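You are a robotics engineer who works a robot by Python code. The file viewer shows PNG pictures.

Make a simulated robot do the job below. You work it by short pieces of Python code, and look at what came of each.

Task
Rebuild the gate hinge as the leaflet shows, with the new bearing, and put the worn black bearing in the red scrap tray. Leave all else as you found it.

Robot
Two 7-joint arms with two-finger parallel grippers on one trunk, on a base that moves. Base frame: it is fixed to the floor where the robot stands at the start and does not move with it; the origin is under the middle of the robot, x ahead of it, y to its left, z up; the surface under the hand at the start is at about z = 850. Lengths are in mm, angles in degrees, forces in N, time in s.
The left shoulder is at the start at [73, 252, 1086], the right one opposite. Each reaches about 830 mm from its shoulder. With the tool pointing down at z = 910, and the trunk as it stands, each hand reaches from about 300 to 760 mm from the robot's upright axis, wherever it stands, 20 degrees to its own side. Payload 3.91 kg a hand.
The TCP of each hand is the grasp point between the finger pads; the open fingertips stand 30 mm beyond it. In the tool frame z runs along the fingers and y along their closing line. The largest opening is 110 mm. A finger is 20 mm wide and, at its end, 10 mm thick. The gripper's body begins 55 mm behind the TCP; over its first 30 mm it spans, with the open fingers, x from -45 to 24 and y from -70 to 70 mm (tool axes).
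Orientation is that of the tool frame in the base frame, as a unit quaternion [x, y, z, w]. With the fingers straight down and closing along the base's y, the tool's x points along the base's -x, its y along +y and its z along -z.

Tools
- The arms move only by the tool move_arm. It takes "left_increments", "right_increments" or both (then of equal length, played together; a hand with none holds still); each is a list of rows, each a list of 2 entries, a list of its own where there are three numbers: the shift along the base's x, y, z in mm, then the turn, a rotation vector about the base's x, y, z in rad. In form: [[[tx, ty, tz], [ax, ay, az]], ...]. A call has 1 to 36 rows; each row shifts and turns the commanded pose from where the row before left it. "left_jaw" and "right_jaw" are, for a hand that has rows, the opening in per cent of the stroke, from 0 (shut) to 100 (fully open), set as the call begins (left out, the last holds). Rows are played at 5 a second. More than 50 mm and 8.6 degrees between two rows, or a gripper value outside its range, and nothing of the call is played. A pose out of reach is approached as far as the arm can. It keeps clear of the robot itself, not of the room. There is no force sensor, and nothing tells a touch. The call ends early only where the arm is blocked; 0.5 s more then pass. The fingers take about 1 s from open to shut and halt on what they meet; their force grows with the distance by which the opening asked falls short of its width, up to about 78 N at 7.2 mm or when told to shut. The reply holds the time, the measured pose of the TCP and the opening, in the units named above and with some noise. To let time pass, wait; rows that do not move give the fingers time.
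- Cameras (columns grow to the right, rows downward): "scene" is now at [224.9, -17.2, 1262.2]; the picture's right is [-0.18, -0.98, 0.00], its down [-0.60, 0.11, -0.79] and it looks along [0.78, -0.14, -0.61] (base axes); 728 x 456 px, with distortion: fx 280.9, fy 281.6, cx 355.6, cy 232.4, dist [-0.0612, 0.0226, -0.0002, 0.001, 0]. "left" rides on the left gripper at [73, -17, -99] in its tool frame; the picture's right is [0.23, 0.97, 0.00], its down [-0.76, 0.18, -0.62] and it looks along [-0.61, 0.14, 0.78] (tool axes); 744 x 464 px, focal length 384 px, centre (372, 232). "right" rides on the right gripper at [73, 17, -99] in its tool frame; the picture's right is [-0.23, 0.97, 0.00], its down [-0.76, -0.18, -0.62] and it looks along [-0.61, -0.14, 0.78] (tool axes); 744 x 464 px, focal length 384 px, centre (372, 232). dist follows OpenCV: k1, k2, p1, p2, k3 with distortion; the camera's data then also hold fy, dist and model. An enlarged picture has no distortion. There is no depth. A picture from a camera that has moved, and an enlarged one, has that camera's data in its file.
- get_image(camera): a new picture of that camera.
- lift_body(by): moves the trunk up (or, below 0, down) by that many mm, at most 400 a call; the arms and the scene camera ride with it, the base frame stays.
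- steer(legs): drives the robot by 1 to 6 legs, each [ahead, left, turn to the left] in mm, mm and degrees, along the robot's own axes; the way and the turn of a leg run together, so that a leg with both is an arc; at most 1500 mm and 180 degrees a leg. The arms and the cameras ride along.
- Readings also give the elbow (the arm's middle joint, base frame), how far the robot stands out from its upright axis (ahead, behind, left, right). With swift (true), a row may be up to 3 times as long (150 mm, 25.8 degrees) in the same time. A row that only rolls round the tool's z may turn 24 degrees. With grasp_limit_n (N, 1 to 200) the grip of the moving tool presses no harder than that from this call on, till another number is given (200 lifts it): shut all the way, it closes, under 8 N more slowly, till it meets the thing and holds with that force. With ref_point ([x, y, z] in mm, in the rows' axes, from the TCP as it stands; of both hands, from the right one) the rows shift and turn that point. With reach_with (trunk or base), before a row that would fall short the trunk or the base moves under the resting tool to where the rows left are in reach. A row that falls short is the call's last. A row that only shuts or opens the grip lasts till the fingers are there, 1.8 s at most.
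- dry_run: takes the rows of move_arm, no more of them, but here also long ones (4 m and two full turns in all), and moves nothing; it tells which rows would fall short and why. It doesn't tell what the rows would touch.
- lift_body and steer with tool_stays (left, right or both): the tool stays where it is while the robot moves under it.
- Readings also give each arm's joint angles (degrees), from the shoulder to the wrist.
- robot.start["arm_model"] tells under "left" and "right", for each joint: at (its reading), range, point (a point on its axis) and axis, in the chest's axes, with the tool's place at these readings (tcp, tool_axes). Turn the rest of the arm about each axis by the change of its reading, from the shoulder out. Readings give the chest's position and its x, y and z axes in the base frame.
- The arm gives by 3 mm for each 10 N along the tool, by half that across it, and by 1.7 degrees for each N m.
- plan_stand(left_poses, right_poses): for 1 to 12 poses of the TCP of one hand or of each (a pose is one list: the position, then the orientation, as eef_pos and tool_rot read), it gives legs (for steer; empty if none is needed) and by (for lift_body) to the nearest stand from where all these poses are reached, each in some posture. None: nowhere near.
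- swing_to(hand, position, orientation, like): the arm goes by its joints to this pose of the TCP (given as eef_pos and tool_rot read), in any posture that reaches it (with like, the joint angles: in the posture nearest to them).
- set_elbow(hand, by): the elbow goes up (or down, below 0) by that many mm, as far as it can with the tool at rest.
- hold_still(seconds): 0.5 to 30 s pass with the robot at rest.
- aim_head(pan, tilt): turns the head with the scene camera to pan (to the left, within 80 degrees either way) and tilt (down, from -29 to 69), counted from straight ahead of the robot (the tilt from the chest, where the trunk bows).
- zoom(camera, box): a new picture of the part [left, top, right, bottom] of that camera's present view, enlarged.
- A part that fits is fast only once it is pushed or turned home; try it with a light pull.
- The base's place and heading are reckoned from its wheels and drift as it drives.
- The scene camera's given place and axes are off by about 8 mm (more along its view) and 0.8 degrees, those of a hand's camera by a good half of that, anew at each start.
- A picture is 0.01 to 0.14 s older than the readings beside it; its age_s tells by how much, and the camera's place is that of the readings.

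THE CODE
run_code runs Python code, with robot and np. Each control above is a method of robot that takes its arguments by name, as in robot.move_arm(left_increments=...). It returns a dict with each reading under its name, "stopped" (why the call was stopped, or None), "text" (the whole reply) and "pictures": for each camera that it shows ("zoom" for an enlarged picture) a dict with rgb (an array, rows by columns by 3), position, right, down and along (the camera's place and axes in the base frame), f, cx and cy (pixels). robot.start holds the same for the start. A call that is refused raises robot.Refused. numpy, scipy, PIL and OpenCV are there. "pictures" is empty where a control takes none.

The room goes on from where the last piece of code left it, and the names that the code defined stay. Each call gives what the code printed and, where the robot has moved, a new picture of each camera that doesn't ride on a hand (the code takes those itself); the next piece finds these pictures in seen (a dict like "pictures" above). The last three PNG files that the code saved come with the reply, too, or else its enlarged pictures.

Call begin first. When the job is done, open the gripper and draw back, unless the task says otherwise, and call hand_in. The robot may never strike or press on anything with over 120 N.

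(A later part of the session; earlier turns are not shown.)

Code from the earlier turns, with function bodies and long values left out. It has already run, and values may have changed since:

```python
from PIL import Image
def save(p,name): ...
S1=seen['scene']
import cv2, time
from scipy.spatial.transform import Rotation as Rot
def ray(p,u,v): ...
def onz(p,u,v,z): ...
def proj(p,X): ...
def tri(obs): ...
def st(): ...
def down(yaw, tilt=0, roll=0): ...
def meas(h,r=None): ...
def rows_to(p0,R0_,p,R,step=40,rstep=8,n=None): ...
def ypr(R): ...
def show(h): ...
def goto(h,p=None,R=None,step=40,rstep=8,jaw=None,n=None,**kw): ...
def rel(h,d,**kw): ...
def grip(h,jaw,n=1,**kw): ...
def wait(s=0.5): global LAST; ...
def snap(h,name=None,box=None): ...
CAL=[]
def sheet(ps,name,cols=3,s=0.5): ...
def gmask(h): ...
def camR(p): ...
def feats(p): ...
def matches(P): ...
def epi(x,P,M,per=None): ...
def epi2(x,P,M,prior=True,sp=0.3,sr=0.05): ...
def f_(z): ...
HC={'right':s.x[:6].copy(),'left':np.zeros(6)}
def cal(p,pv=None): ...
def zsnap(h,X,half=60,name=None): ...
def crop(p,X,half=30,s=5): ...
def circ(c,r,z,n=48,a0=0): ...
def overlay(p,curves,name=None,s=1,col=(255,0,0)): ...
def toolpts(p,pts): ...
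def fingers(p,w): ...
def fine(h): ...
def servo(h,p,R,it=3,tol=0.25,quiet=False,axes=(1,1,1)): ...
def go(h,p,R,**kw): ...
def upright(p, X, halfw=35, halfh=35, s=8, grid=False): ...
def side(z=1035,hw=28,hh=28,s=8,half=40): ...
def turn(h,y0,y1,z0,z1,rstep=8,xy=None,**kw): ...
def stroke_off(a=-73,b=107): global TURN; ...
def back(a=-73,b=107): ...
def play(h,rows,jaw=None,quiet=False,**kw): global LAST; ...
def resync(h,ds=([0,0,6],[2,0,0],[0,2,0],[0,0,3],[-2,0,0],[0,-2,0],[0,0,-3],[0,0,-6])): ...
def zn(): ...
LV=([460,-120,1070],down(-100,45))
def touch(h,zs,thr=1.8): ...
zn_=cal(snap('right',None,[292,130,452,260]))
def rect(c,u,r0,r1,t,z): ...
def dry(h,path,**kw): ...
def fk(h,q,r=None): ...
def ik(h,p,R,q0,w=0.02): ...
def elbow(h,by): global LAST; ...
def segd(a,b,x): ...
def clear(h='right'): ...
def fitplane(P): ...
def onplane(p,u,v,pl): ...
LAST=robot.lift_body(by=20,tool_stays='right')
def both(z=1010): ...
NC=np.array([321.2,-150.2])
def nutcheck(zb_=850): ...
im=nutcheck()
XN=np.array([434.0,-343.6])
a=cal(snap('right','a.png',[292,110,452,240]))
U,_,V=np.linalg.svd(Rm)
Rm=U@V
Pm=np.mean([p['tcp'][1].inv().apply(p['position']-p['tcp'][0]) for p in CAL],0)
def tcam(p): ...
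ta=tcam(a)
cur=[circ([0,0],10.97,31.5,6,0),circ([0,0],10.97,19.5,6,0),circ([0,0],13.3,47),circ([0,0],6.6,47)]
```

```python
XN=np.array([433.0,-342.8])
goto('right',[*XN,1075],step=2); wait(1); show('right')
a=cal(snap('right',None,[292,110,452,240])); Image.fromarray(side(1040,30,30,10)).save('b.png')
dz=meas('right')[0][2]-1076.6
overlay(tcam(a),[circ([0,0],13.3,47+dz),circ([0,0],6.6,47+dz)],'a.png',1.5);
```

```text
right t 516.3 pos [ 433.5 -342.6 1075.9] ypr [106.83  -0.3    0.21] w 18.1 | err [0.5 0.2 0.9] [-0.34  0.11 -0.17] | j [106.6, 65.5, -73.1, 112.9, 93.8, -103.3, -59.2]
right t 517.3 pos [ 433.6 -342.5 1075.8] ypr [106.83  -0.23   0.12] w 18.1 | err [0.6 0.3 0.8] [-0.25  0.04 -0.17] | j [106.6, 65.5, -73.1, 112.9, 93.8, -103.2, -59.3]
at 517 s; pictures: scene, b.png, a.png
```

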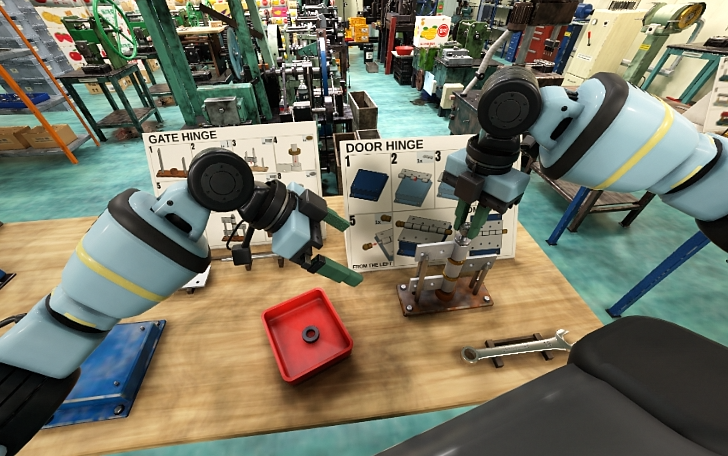

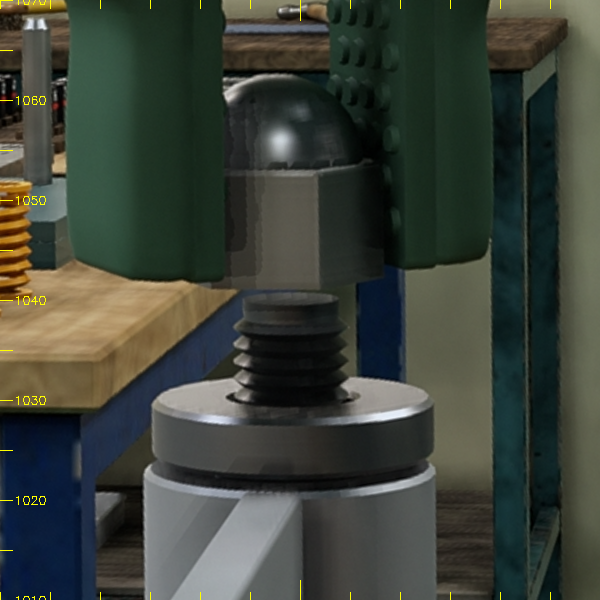

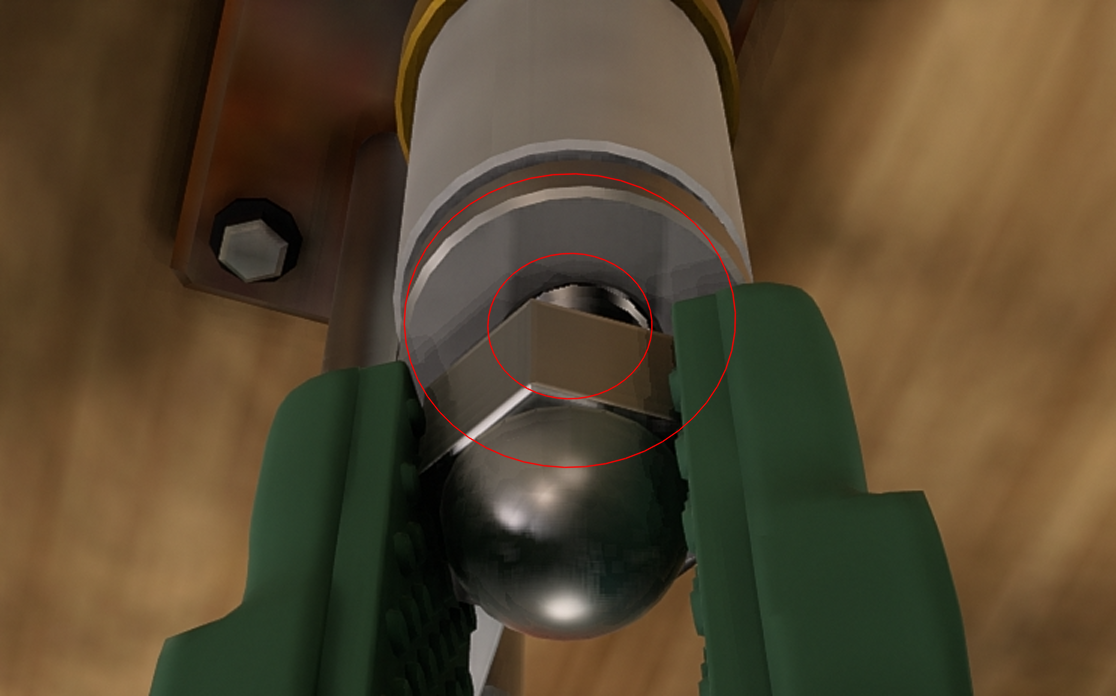

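```python
XN=np.array([432.4,-342.1])
goto('right',[*XN,1074.5],step=2); wait(1); show('right')
a=cal(snap('right',None,[292,110,452,240])); ims=[side(1040,22,25,10)]
overlay(tcam(a),[circ([0,0],13.3,43.3),circ([0,0],6.6,43.3)],'a.png',1.5);
for z in(1071.5,1069):
    goto('right',[*XN,z],step=1.5,quiet=True); wait(); show('right'); ims.append(side(1040,22,25,10))
sheet(ims,'b.png',3,1)
```

```text
right t 517.6 pos [ 432.4 -342.1 1073.5] ypr [106.83  -0.23   0.12] w 18.1 | err [ 0.  0. -1.] [-0.25  0.04 -0.17] | j [106.6, 65.6, -73.1, 113.1, 93.9, -103.2, -59.1]
right t 518.6 pos [ 432.4 -342.1 1073.4] ypr [106.83  -0.3    0.21] w 18.1 | err [ 0.   0.  -1.1] [-0.34  0.11 -0.17] | j [106.6, 65.6, -73.1, 113.1, 93.9, -103.2, -59.1]
right t 519.8 pos [ 432.9 -343.4 1070.3] ypr [106.83  -0.3    0.21] w 18.1 | err [ 0.5 -1.3 -1.2] [-0.34  0.11 -0.17] | j [106.1, 65.7, -73.2, 113.3, 93.5, -102.8, -59.2]
right t 521.1 pos [ 431.9 -341.8 1068.4] ypr [106.83  -0.14   0.18] w 18.1 | err [-0.5  0.3 -0.6] [-0.18  0.14 -0.17] | j [105.9, 65.8, -73.2, 113.4, 93.4, -102.5, -59.1]
at 521 s; pictures: scene, a.png, b.png
```

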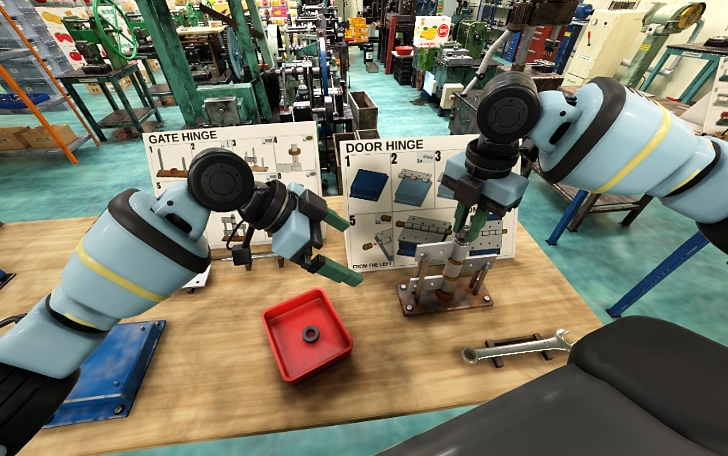

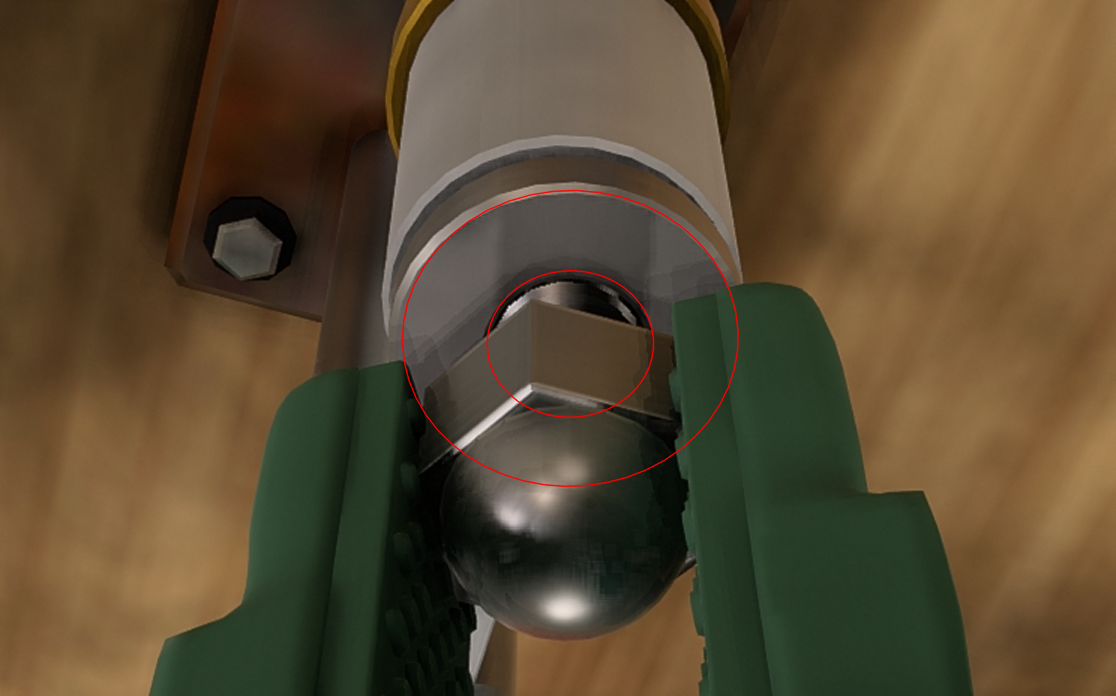

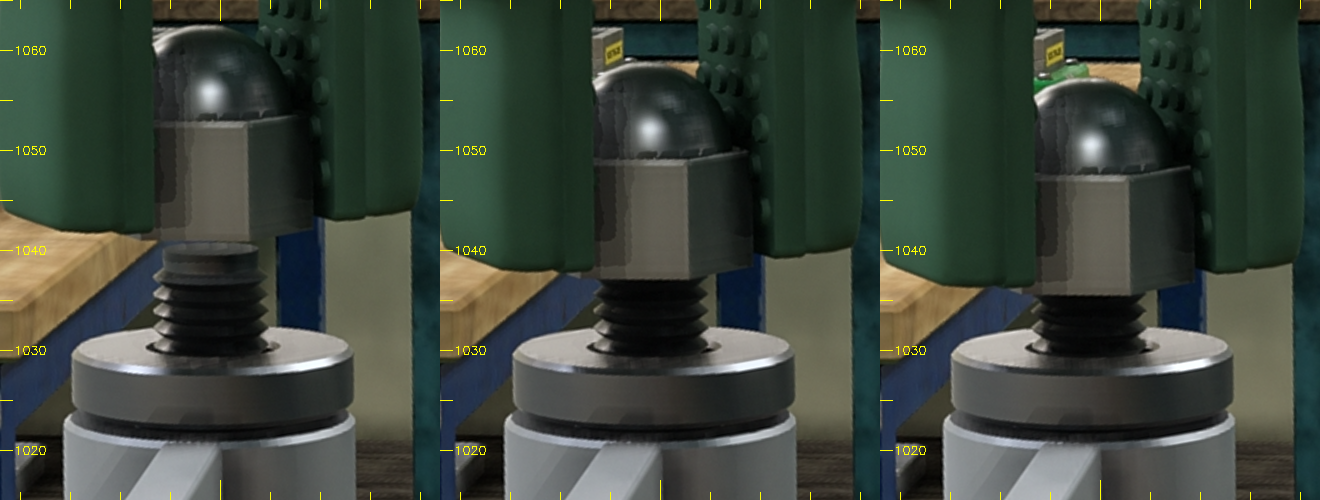

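```python
goto('right',[*XN,1068],quiet=True); wait(); ims=[side(1040,22,25,10)]
for y0,y1,z0,z1 in((107,47,1068,1067.7),(47,-13,1067.7,1067.4),(-13,-73,1067.4,1067.1)):
    turn('right',y0,y1,z0,z1,rstep=6,xy=XN,quiet=True); wait(); show('right')
    if abs(ypr(meas('right')[1])[0]-y1)>1.5: break
ims.append(side(1040,22,25,10))
rel('right',[0,0,3],step=1.5); wait(0.8); show('right'); ims.append(side(1040,22,25,10))
rel('right',[0,0,-2.5],step=1.5)
sheet(ims,'b.png',3,1)
```

```text
right t 524.8 pos [ 431.9 -341.9 1068.1] ypr [46.92  0.01 -0.26] w 18.1 | err [-0.5  0.2  0.4] [-0.16 -0.2  -0.08] | j [105.6, 65.8, -73.2, 113.4, 93.1, -102.4, 0.7]
right t 527.6 pos [ 433.6 -342.8 1068.2] ypr [-12.74   0.05  -0.46] w 18.1 | err [ 1.2 -0.7  0.8] [-0.46  0.05  0.26] | j [107.8, 65.9, -74.7, 113.5, 93.9, -102.4, 60.7]
right t 530.5 pos [ 431.4 -343.7 1069.1] ypr [-73.17   0.18   0.14] w 18.1 | err [-1.  -1.6  2. ] [-0.14 -0.18 -0.17] | j [105.4, 65.9, -73.5, 113.5, 93.0, -102.1, 121.0]
right t 531.2 pos [ 431.7 -343.9 1069.1] ypr [-73.17   0.16  -0.02] w 18.1 | err [-0.7 -1.8 -1. ] [-0.16 -0.02 -0.17] | j [105.4, 65.8, -73.4, 113.5, 93.1, -102.2, 120.9]
right t 532.0 pos [ 432.5 -342.8 1067.8] ypr [-73.07   0.09   0.07] w 18.1 | err [ 0.1 -0.7 -2.3] [-0.07 -0.09 -0.07] | j [105.4, 65.8, -73.5, 113.4, 93.1, -102.2, 120.7]
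right t 532.6 pos [ 432.7 -342.5 1067.8] ypr [-73.07   0.16  -0.02] w 18.1 | err [ 0.3 -0.4  0.2] [-0.16 -0.02 -0.07] | j [105.4, 65.7, -73.5, 113.3, 93.1, -102.2, 120.7]
at 533 s; pictures: scene, b.png
```

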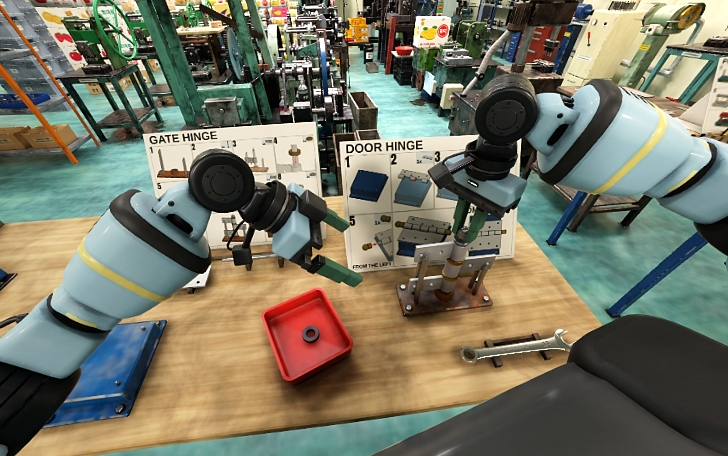

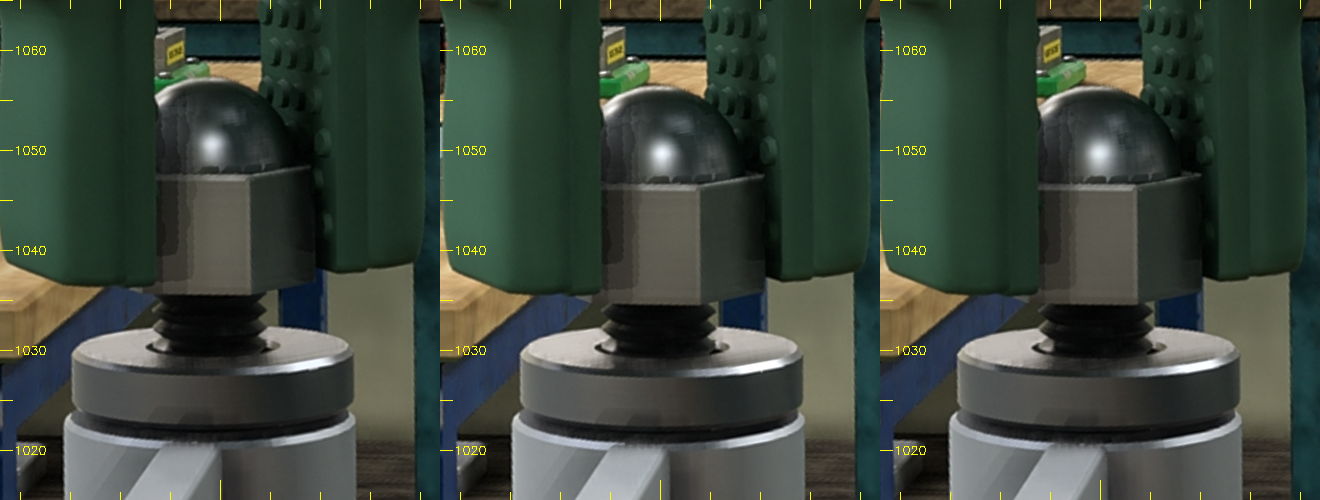

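```python
ON=180; XN=np.array([432.7,-342.6])
def zo(): return 1068.2-1.75*(ON-180)/360
def regrip(y0=-73,y1=107,f=40):
    goto('right',[*XN,zo()],quiet=True); grip('right',32,quiet=True)
    turn('right',y0,y1,zo()+1,zo()+1,rstep=8.5,xy=XN,quiet=True); goto('right',[*XN,zo()],quiet=True); wait()
    grip('right',0,grasp_limit_n=f,quiet=True); wait()
def on(y0,y1,chunk=60,rstep=7.5,lagmax=1.2):
    global ON
    y=y0
    while y>y1:
        yn=max(y-chunk,y1); z0=zo(); ON+=y-yn
        ok=turn('right',y,yn,z0,zo(),rstep=rstep,xy=XN,quiet=True); wait(); y=yn
        lag=(ypr(meas('right')[1])[0]-y+180)%360-180
        print('ON',ON,'yaw',y,'lag',round(lag,2),'w',LAST['right_width'],'pos',meas('right')[0])
        if not ok or lag>lagmax: return False,y
    return True,y
ims=[]
for k in range(5):
    regrip(); ok,Y=on(107,-73); ims.append(side(1040,22,25,10))
    if not ok: break
sheet(ims,'b.png',3,1)
```

```text
ON 240 yaw 47 lag 0.03 w 18.2 pos [ 432.6 -343.7 1067.1]
ON 300 yaw -13 lag -0.21 w 18.2 pos [ 432.5 -343.3 1066.2]
ON 360 yaw -73 lag -0.01 w 18.2 pos [ 432.5 -343.7 1066. ]
ON 420 yaw 47 lag -0.23 w 18.1 pos [ 432.8 -342.3 1065.8]
ON 480 yaw -13 lag -0.33 w 18.1 pos [ 432.1 -343.6 1065.1]
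ON 540 yaw -73 lag -0.33 w 18.1 pos [ 432.  -343.8 1064.8]
ON 600 yaw 47 lag -0.59 w 17.7 pos [ 433.  -344.4 1064.4]
ON 660 yaw -13 lag -0.55 w 17.7 pos [ 432.1 -343.  1064.1]
ON 720 yaw -73 lag -0.49 w 17.7 pos [ 432.5 -342.8 1063.9]
ON 780 yaw 47 lag -0.48 w 18.1 pos [ 432.9 -343.  1065.3]
ON 840 yaw -13 lag -0.55 w 18.1 pos [ 433.9 -343.5 1063.7]
ON 900 yaw -73 lag -0.58 w 18.1 pos [ 433.9 -343.3 1063.4]
ON 960 yaw 47 lag -0.59 w 18.1 pos [ 433.  -342.4 1063. ]
ON 1020 yaw -13 lag -0.55 w 18.1 pos [ 432.6 -343.6 1063.6]
ON 1080 yaw -73 lag -0.74 w 18.1 pos [ 432.8 -343.8 1063.2]
at 617 s; pictures: scene, b.png
```

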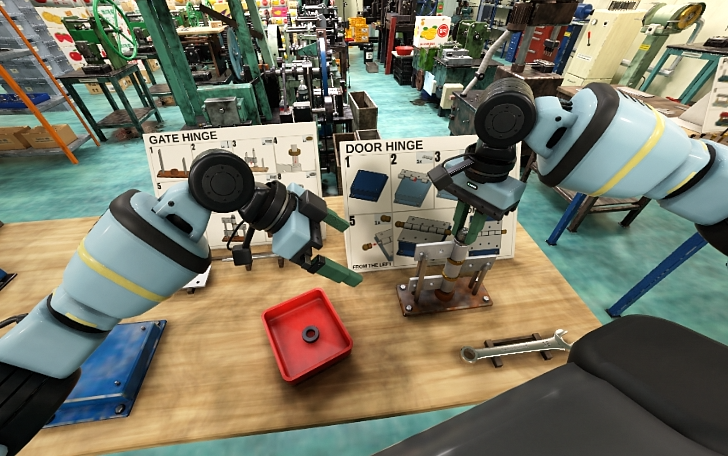

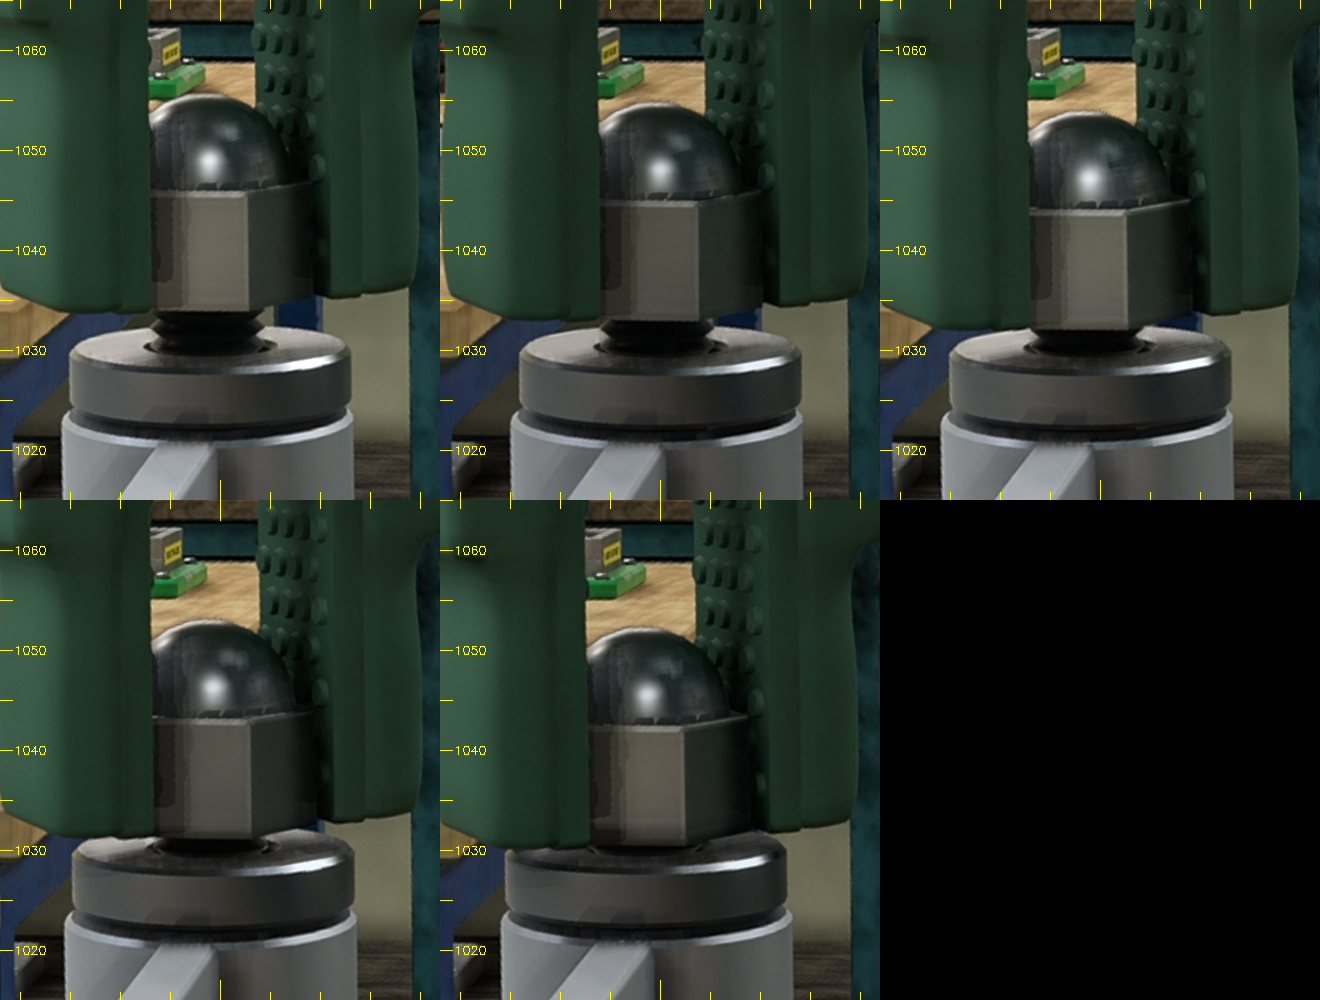

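```python
def zo(): return 1069.4-1.75*(ON-180)/360
goto('right',[*XN,zo()-1.2],quiet=True); grip('right',32,quiet=True)
regrip(); ok,Y=on(107,-73,chunk=30,lagmax=0.4); ims=[side(1040,22,25,10)]
if ok:
    regrip(f=60); ok,Y=on(107,-73,chunk=6,rstep=3,lagmax=0.4); ims.append(side(1040,22,25,10))
sheet(ims,'b.png',2,1.2); snap('right','a.png',[292,130,452,230]);
```

```text
ON 1110 yaw 77 lag -0.81 w 18.2 pos [ 432.4 -343.7 1063.9]
ON 1140 yaw 47 lag -0.59 w 18.2 pos [ 432.6 -343.8 1063.8]
ON 1170 yaw 17 lag -0.9 w 18.2 pos [ 431.8 -342.8 1065.1]
ON 1200 yaw -13 lag -0.78 w 18.2 pos [ 431.8 -342.7 1065. ]
ON 1230 yaw -43 lag -0.94 w 18.2 pos [ 431.7 -342.5 1064.9]
ON 1260 yaw -73 lag -0.74 w 18.2 pos [ 431.8 -342.6 1064.7]
ON 1266 yaw 101 lag -0.86 w 17.8 pos [ 432.8 -343.2 1063.9]
ON 1272 yaw 95 lag -1.03 w 17.8 pos [ 433.  -343.4 1063.8]
ON 1278 yaw 89 lag -0.94 w 17.8 pos [ 432.9 -343.4 1063.8]
ON 1284 yaw 83 lag -0.87 w 17.8 pos [ 433.5 -342.9 1062.4]
ON 1290 yaw 77 lag -0.81 w 17.8 pos [ 433.1 -343.  1062.4]
ON 1296 yaw 71 lag -0.79 w 17.8 pos [ 433.4 -343.2 1062.3]
ON 1302 yaw 65 lag -0.83 w 17.8 pos [ 433.  -343.1 1062.3]
ON 1308 yaw 59 lag -0.85 w 17.8 pos [ 433.2 -343.2 1062.3]
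ON 1314 yaw 53 lag -0.89 w 17.8 pos [ 433.4 -342.8 1062.3]
ON 1320 yaw 47 lag -0.59 w 17.8 pos [ 433.6 -342.9 1062.2]
ON 1326 yaw 41 lag -0.65 w 17.8 pos [ 433.4 -342.6 1062.2]
ON 1332 yaw 35 lag -0.67 w 17.8 pos [ 433.  -342.6 1062.2]
ON 1338 yaw 29 lag -0.76 w 17.8 pos [ 433.1 -342.9 1062.1]
ON 1344 yaw 23 lag -0.74 w 17.8 pos [ 433.2 -343.  1062.1]
ON 1350 yaw 17 lag -0.67 w 17.8 pos [ 433.3 -343.1 1062.1]
ON 1356 yaw 11 lag -1.13 w 17.8 pos [ 433.6 -343.1 1062.1]
ON 1362 yaw 5 lag -0.99 w 17.8 pos [ 433.1 -343.1 1062. ]
ON 1368 yaw -1 lag -0.95 w 17.8 pos [ 433.2 -343.2 1062. ]
ON 1374 yaw -7 lag -0.8 w 17.8 pos [ 432.2 -342.2 1063.5]
ON 1380 yaw -13 lag -0.89 w 17.8 pos [ 432.5 -342.3 1063.4]
ON 1386 yaw -19 lag -0.92 w 17.8 pos [ 432.7 -342.4 1063.4]
ON 1392 yaw -25 lag -1.01 w 17.8 pos [ 433.4 -344.6 1061.3]
ON 1398 yaw -31 lag -0.8 w 17.8 pos [ 433.3 -344.6 1061.3]
ON 1404 yaw -37 lag -0.92 w 17.8 pos [ 433.2 -344.5 1061.3]
ON 1410 yaw -43 lag -1.05 w 17.8 pos [ 433.1 -344.5 1061.2]
ON 1416 yaw -49 lag -0.8 w 17.8 pos [ 433.1 -344.4 1061.2]
ON 1422 yaw -55 lag -0.79 w 17.8 pos [ 433.  -344.4 1061.2]
ON 1428 yaw -61 lag -1.01 w 17.8 pos [ 433.  -344.3 1061.2]
ON 1434 yaw -67 lag -0.73 w 17.8 pos [ 433.  -344.4 1061.2]
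ON 1440 yaw -73 lag -0.58 w 17.8 pos [ 433.  -344.3 1061.2]
at 681 s; pictures: scene, b.png, a.png
```

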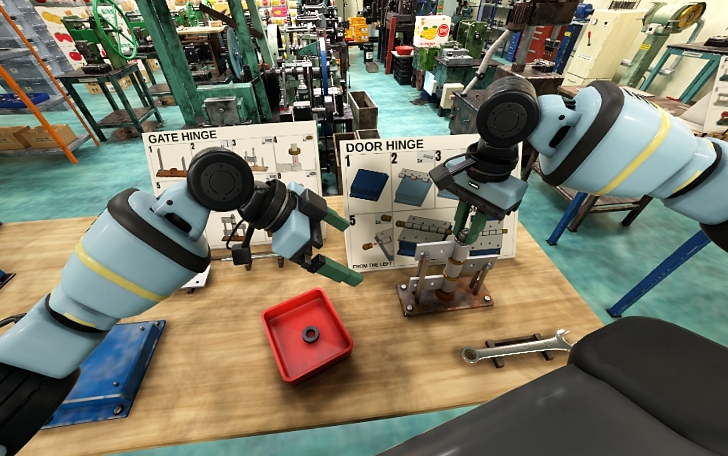

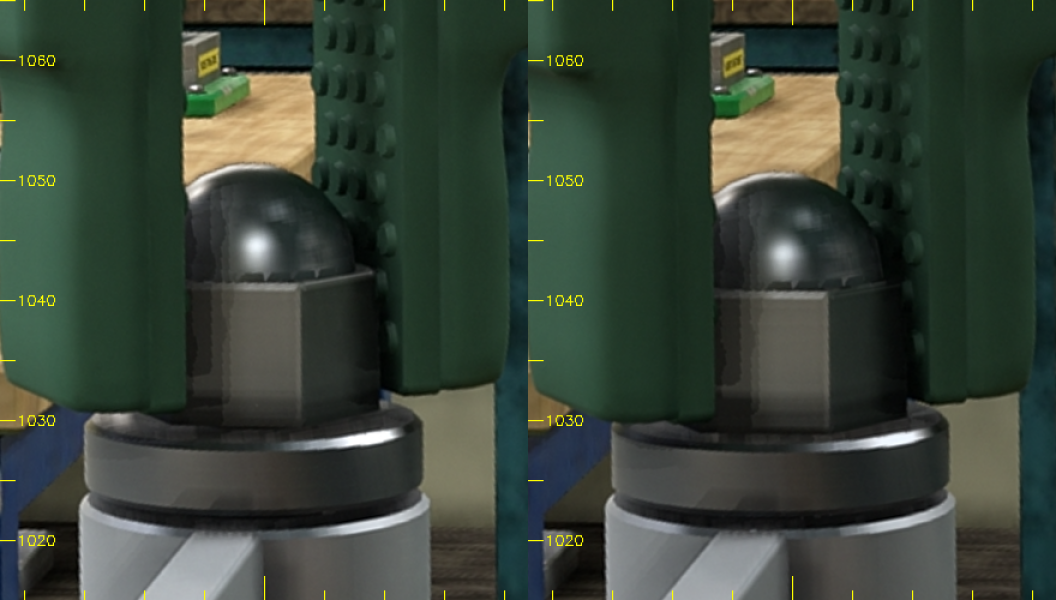

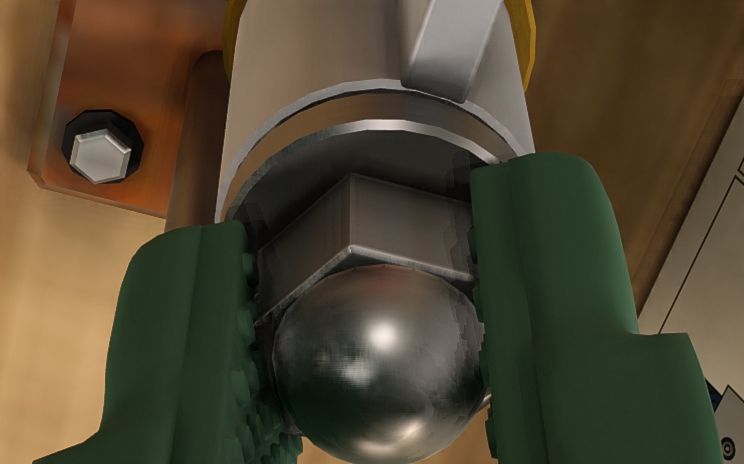

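```python
def zo(): return max(1062.8,1069.9-1.75*(ON-180)/360)
regrip(f=60); ok,Y=on(107,-73,chunk=4,rstep=2,lagmax=0.2); ims=[side(1040,22,25,10)]
sheet(ims,'b.png',1,1.2); snap('right','a.png',[292,130,452,230]);
```

```text
ON 1444 yaw 103 lag -0.82 w 18.1 pos [ 433.  -343.2 1063.5]
ON 1448 yaw 99 lag -0.81 w 18.1 pos [ 433.  -343.2 1063.5]
ON 1452 yaw 95 lag -0.7 w 18.1 pos [ 433.1 -343.2 1063.5]
ON 1456 yaw 91 lag -0.51 w 18.1 pos [ 433.1 -343.2 1063.5]
ON 1460 yaw 87 lag -0.81 w 18.3 pos [ 433.1 -343.1 1063.5]
ON 1464 yaw 83 lag -0.54 w 18.3 pos [ 433.1 -343.1 1063.5]
ON 1468 yaw 79 lag -0.61 w 18.3 pos [ 433.1 -343.1 1063.5]
ON 1472 yaw 75 lag -0.69 w 18.3 pos [ 433.2 -343.  1063.4]
ON 1476 yaw 71 lag -0.7 w 18.3 pos [ 433.2 -343.1 1063.4]
ON 1480 yaw 67 lag -0.51 w 18.3 pos [ 433.2 -343.1 1063.4]
ON 1484 yaw 63 lag -0.33 w 18.1 pos [ 433.2 -343.  1063.4]
ON 1488 yaw 59 lag -0.69 w 18.1 pos [ 431.9 -341.2 1063. ]
ON 1492 yaw 55 lag -0.49 w 18.1 pos [ 432.3 -341.4 1063. ]
ON 1496 yaw 51 lag -0.33 w 18.1 pos [ 432.  -341.2 1063. ]
ON 1500 yaw 47 lag -0.48 w 18.2 pos [ 432.4 -341.5 1063. ]
ON 1504 yaw 43 lag -0.18 w 18.2 pos [ 432.3 -341.5 1062.9]
ON 1508 yaw 39 lag -0.21 w 18.2 pos [ 432.1 -341.7 1062.9]
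ON 1512 yaw 35 lag -0.56 w 18.7 pos [ 432.4 -341.5 1062.9]
ON 1516 yaw 31 lag -0.4 w 18.9 pos [ 432.2 -341.5 1062.8]
ON 1520 yaw 27 lag -0.18 w 19.0 pos [ 431.9 -341.5 1062.8]
ON 1524 yaw 23 lag -0.52 w 19.6 pos [ 432.3 -341.6 1062.8]
ON 1528 yaw 19 lag -0.36 w 19.9 pos [ 432.3 -341.6 1062.7]
ON 1532 yaw 15 lag -0.52 w 19.9 pos [ 433.5 -343.2 1063.3]
ON 1536 yaw 11 lag -0.45 w 20.0 pos [ 433.5 -343.4 1063.3]
ON 1540 yaw 7 lag -0.46 w 20.5 pos [ 433.2 -343.5 1063.3]
ON 1544 yaw 3 lag -0.82 w 20.6 pos [ 433.2 -343.5 1063.3]
ON 1548 yaw -1 lag -1.06 w 20.6 pos [ 432.7 -344.5 1063.9]
ON 1552 yaw -5 lag -0.96 w 20.5 pos [ 432.5 -344.5 1063.9]
ON 1556 yaw -9 lag -1.33 w 19.9 pos [ 432.5 -344.4 1063.8]
ON 1560 yaw -13 lag -1.59 w 19.7 pos [ 432.4 -344.5 1063.8]
ON 1564 yaw -17 lag -1.76 w 19.0 pos [ 432.6 -344.2 1063.8]
ON 1568 yaw -21 lag -1.73 w 18.1 pos [ 432.6 -344.4 1063.8]
ON 1572 yaw -25 lag -1.01 w 17.8 pos [ 432.4 -342.2 1062.5]
ON 1576 yaw -29 lag -0.66 w 18.0 pos [ 432.4 -342.3 1062.4]
ON 1580 yaw -33 lag -0.24 w 18.1 pos [ 432.4 -342.4 1062.4]
ON 1584 yaw -37 lag -0.56 w 18.4 pos [ 432.8 -342.7 1062.4]
ON 1588 yaw -41 lag -0.47 w 18.6 pos [ 432.6 -342.6 1062.4]
ON 1592 yaw -45 lag -0.69 w 19.1 pos [ 432.4 -343.2 1063.1]
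ON 1596 yaw -49 lag -0.54 w 19.6 pos [ 432.2 -343.  1063.1]
ON 1600 yaw -53 lag -0.75 w 19.6 pos [ 432.1 -342.8 1063.1]
ON 1604 yaw -57 lag -0.49 w 19.9 pos [ 432.2 -342.3 1062.5]
ON 1608 yaw -61 lag -0.75 w 20.2 pos [ 432.4 -342.5 1062.4]
ON 1612 yaw -65 lag -0.76 w 20.2 pos [ 433.3 -342.9 1062.7]
ON 1616 yaw -69 lag -0.8 w 20.2 pos [ 433.3 -342.8 1062.7]
ON 1620 yaw -73 lag -1.06 w 20.2 pos [ 433.4 -342.8 1062.6]
at 743 s; pictures: scene, b.png, a.png
```

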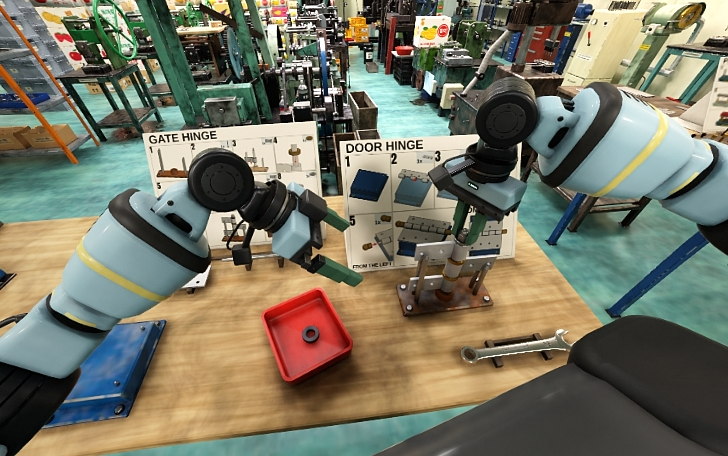

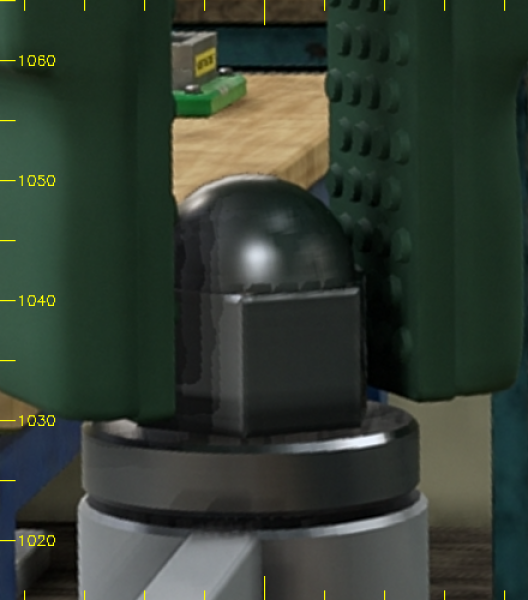

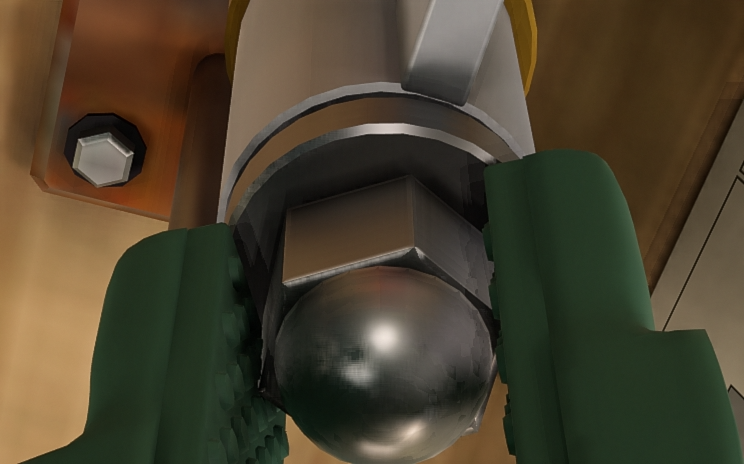

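```python
grip('right',32); turn('right',-73,33,1063.5,1063.5,xy=XN); wait()
def hexview():
    return cal(snap('right',None,[292,130,452,260]))
h0=hexview()
goto('right',[*XN,1062.8],quiet=True); grip('right',0,grasp_limit_n=200); wait(); show('right'); w0=LAST['right_width']
for y in range(31,5,-2):
    turn('right',y+2,y,1062.8,1062.8,xy=XN,quiet=True); wait()
    lag=ypr(meas('right')[1])[0]-y; print(y,round(lag,2),LAST['right_width'])
    if LAST['right_width']>w0+0.9 or lag>1.5: break
grip('right',32); turn('right',y,33,1063.5,1063.5,xy=XN); wait(); h1=hexview()
ims=[]
for h in(h0,h1): ims.append(overlay(tcam(h),[circ([0,0],10.97,19.5,6,0)]))
sheet(ims,'a.png',2,0.9)
```

```text
right t 743.9 pos [ 433.4 -342.8 1062.7] ypr [-74.47  -0.09  -0.07] w 35.3 | err [ 0.7 -0.2 -0.2] [ 0.07  0.09 -1.47] | j [105.5, 66.1, -74.1, 113.6, 93.0, -101.3, 121.9]
right t 747.1 pos [ 432.5 -342.7 1061.4] ypr [31.58 -0.03 -0.11] w 35.3 | err [-0.2 -0.1 -2.1] [-0.11 -0.03 -1.42] | j [104.3, 65.8, -72.7, 113.7, 92.5, -102.0, 16.3]
right t 748.8 pos [ 432.1 -344.  1061.5] ypr [30.96 -0.14 -0.08] w 18.8 | err [-0.6 -1.4 -1.3] [-0.14  0.08 -2.04] | j [104.2, 65.9, -72.7, 113.6, 92.4, -101.9, 16.5]
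right t 749.3 pos [ 432.2 -344.  1061.5] ypr [30.96 -0.11  0.03] w 18.4 | err [-0.5 -1.4 -1.3] [-0.03  0.11 -2.04] | j [104.2, 65.9, -72.7, 113.6, 92.4, -101.9, 16.6]
31 -2.29 18.2
29 -1.93 17.8
27 -1.46 17.7
25 -1.35 17.7
23 -0.85 17.7
21 -0.49 17.7
19 -0.58 17.8
17 -0.32 17.8
15 -0.3 17.9
13 -0.14 17.9
11 -0.09 18.0
9 -0.17 18.1
7 -0.35 18.1
right t 763.2 pos [ 432.9 -344.3 1063. ] ypr [ 5.5  -0.13 -0.22] w 35.4 | err [ 0.2 -1.7  0.2] [-0.24  0.1  -1.5 ] | j [105.4, 66.0, -74.0, 113.4, 92.8, -101.6, 41.9]
right t 764.5 pos [ 431.4 -344.3 1062.1] ypr [31.69 -0.03 -0.11] w 35.4 | err [-1.3 -1.7 -1.4] [-0.11 -0.03 -1.31] | j [104.3, 66.1, -72.6, 113.7, 92.6, -102.0, 15.7]
at 765 s; pictures: scene, a.png
```

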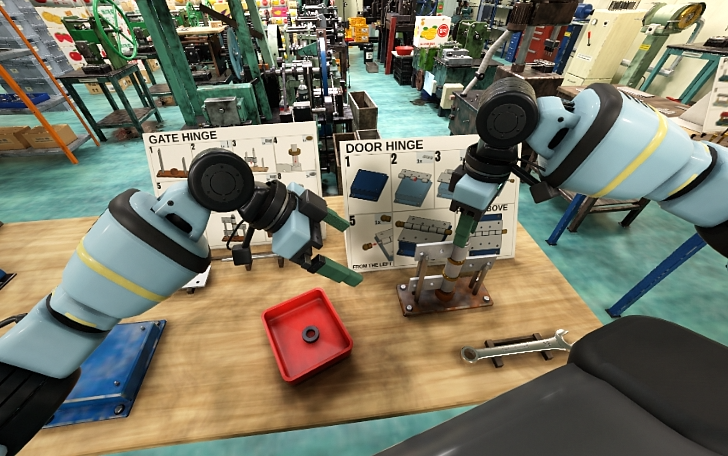

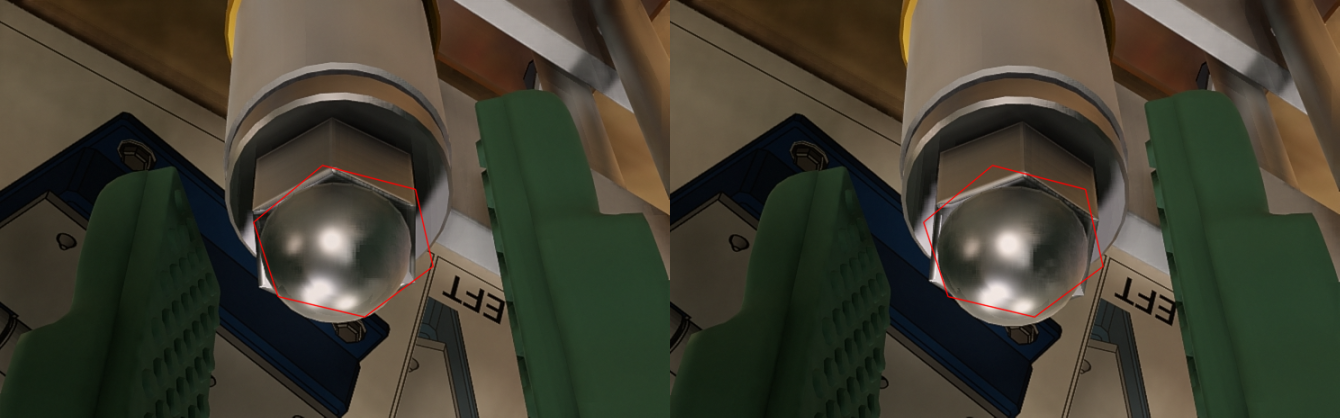

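```python
turn('right',33,15,1063.5,1063.5,xy=XN,quiet=True)
goto('right',[*XN,1062.8],quiet=True); grip('right',0,grasp_limit_n=200); wait(); show('right'); w0=LAST['right_width']
for y in range(13,-9,-2):
    turn('right',y+2,y,1062.8,1062.8,xy=XN,quiet=True); wait()
    lag=ypr(meas('right')[1])[0]-y; print(y,round(lag,2),LAST['right_width'])
    if LAST['right_width']>w0+0.9 or lag>1.5: break
grip('right',32); turn('right',y,33,1063.5,1063.5,xy=XN); wait(); h2=hexview()
ims=[]
for h in(h1,h2): ims.append(overlay(tcam(h),[circ([0,0],10.97,19.5,6,20)]))
sheet(ims,'a.png',2,0.9)
```

```text
right t 767.1 pos [ 432.  -344.6 1061.6] ypr [13.44 -0.14 -0.21] w 17.9 | err [-0.7 -2.  -1.2] [-0.24  0.08 -1.56] | j [105.8, 66.1, -74.5, 113.7, 92.9, -101.4, 34.2]
right t 767.6 pos [ 432.  -344.6 1061.6] ypr [13.44 -0.14 -0.21] w 17.9 | err [-0.7 -2.  -1.2] [-0.24  0.08 -1.56] | j [105.8, 66.1, -74.5, 113.7, 92.9, -101.4, 34.2]
13 -1.29 17.9
11 -0.56 17.9
9 -0.05 18.0
7 0.22 17.6
5 0.04 18.2
3 0.21 18.7
1 0.15 19.0
right t 774.9 pos [ 431.5 -343.2 1062.9] ypr [-0.46 -0.23 -0.  ] w 35.1 | err [-1.2 -0.6  0.1] [-0.    0.23 -1.46] | j [105.4, 66.0, -74.1, 113.4, 93.0, -101.6, 47.7]
right t 776.1 pos [ 432.4 -343.7 1063.5] ypr [31.21 -0.22  0.06] w 35.1 | err [-0.3 -1.1  0. ] [-0.07  0.22 -1.79] | j [104.2, 65.8, -72.4, 113.4, 92.6, -102.3, 16.3]
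at 777 s; pictures: scene, a.png
```

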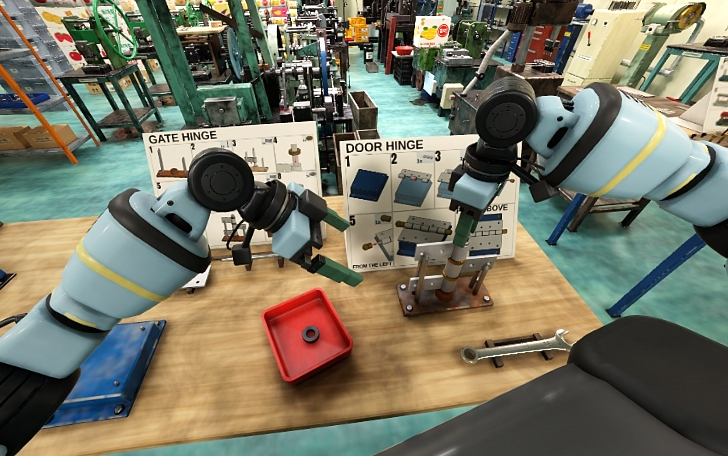

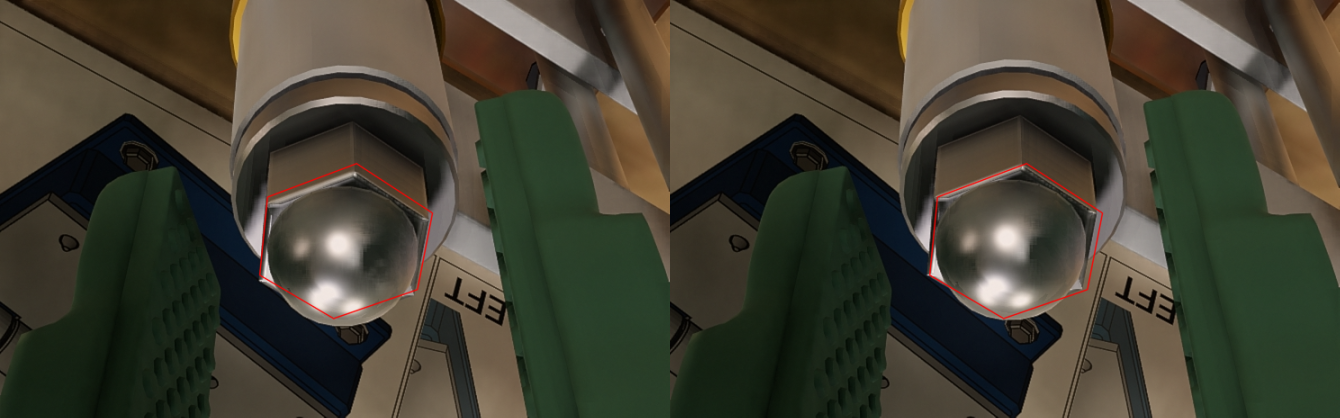

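```python
goto('right',[*XN,1110],step=12); grip('right',100,quiet=True); wait()
Image.fromarray(side(985,60,75,5,100)).save('c.png')
goto('left',[440,120,1170],down(-70,25))
goto('right',[370,-400,1140],down(0,15)); wait(); clear()
F1=cal(snap('right','b.png'))
s=snap('scene'); u,v=proj(s,np.array([434,-343,950.])); snap('scene','a.png',[int(u-85),int(v-62),int(u+85),int(v+55)]);
```

```text
right t 777.8 pos [ 433.3 -343.4 1110.4] ypr [31.21 -0.22  0.06] w 35.1 | err [ 0.6 -0.8  0.4] [-0.07  0.22 -1.79] | j [109.7, 64.3, -70.9, 111.3, 96.8, -107.6, 16.8]
left t 781.1 pos [ 440.9  119.9 1173.3] ypr [-69.71  24.97  -0.07] w 109.9 | err [ 0.9 -0.1  3.3] [0.01 0.07 0.26] | j [101.3, 36.8, -50.0, 113.5, 94.8, -99.6, 5.7]
right t 782.6 pos [ 369.4 -401.6 1140. ] ypr [-1.76 14.94  0.23] w 109.8 | err [-0.6 -1.6  0. ] [ 0.22  0.05 -1.7 ] | j [110.7, 85.5, -64.1, 127.5, 96.0, -99.8, 44.0]
   elbow [96.6, -580.2, 1206.8] wrist [ 321. -401. 1323.] pin dist 310 chest [27.4, -0.3, 1200.6]
at 783 s; pictures: scene, c.png, b.png, a.png
```

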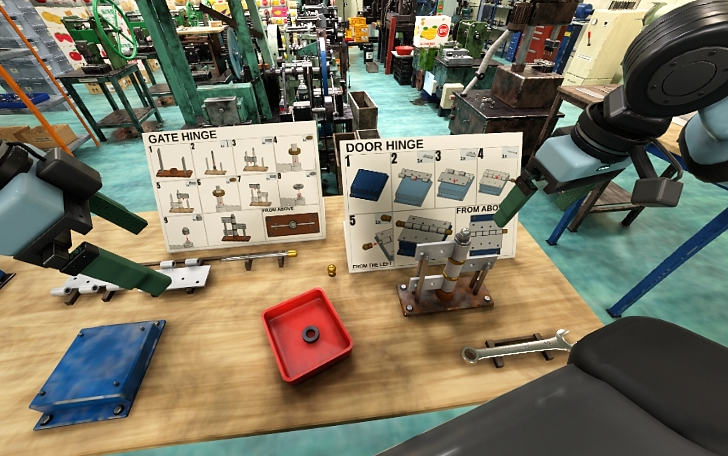

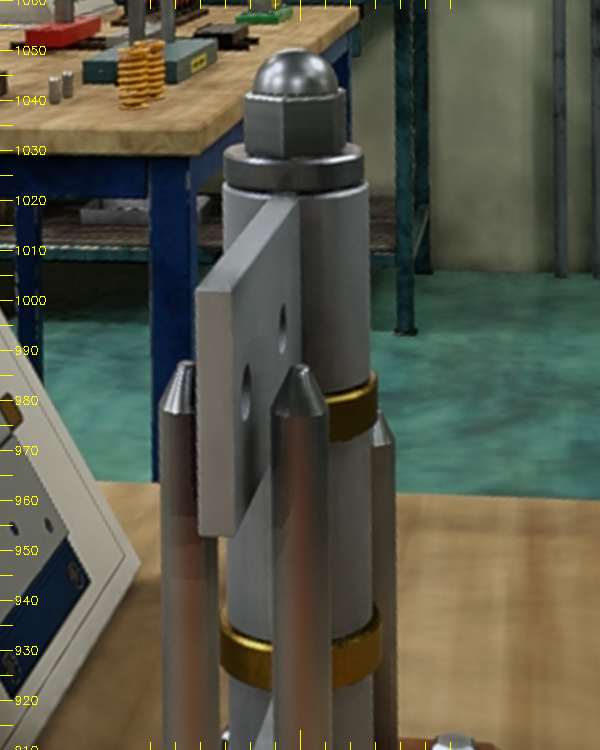

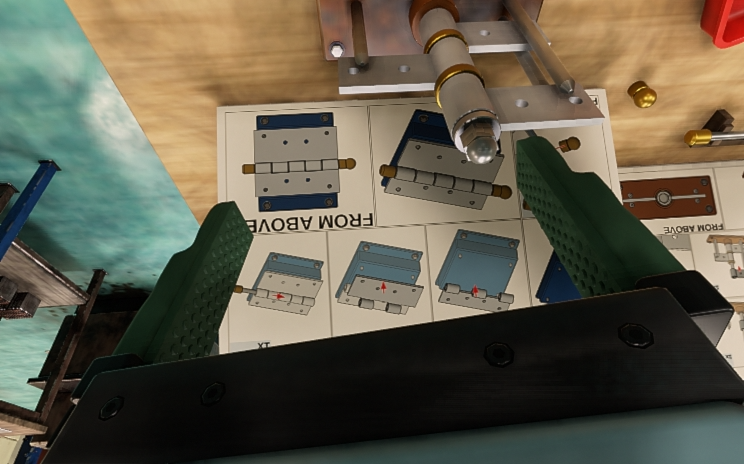

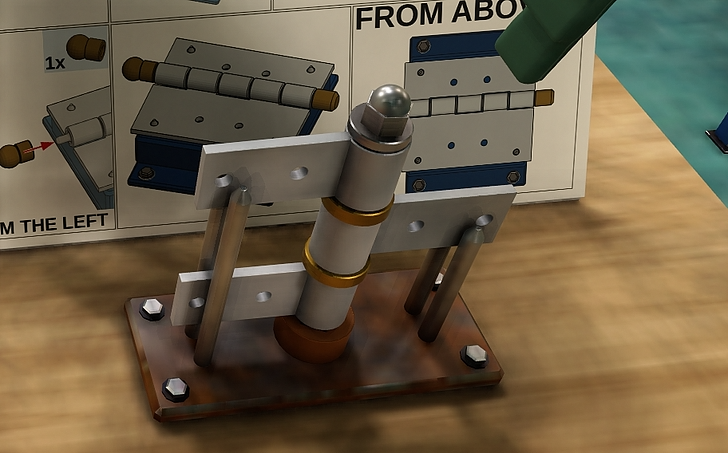

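```python
goto('left',[400,220,1220],down(-50,20)); goto('right',[340,-450,1170],down(0,20)); wait(2)
s=snap('scene')
def top(p):
    xs,ys=np.meshgrid(np.linspace(900,200,500),np.linspace(600,-700,928),indexing='ij')
    P=np.stack([xs,ys,np.full_like(xs,855)],-1).reshape(-1,3); uv=proj(p,P).reshape(500,928,2).astype(np.float32)
    return cv2.remap(p['rgb'],uv[...,0],uv[...,1],cv2.INTER_LINEAR)
sheet([top(S1),top(s)],'a.png',1,1)
snap('scene','b.png',[165,200,325,255]); snap('scene','c.png',[250,250,400,390]);
```

```text
left t 784.2 pos [ 399.1  218.3 1220.9] ypr [-49.96  19.68   0.02] w 109.9 | err [-0.9 -1.7  0.9] [0.26 0.19 0.05] | j [112.1, 53.0, -52.1, 119.9, 105.4, -104.6, 21.1]
right t 785.1 pos [ 338.9 -449.9 1171.1] ypr [-1.58 19.81  0.39] w 109.8 | err [-1.1  0.1  1.1] [ 0.37  0.19 -1.45] | j [113.6, 96.0, -61.1, 127.0, 98.9, -98.9, 33.6]
at 787 s; pictures: scene, a.png, b.png, c.png
```

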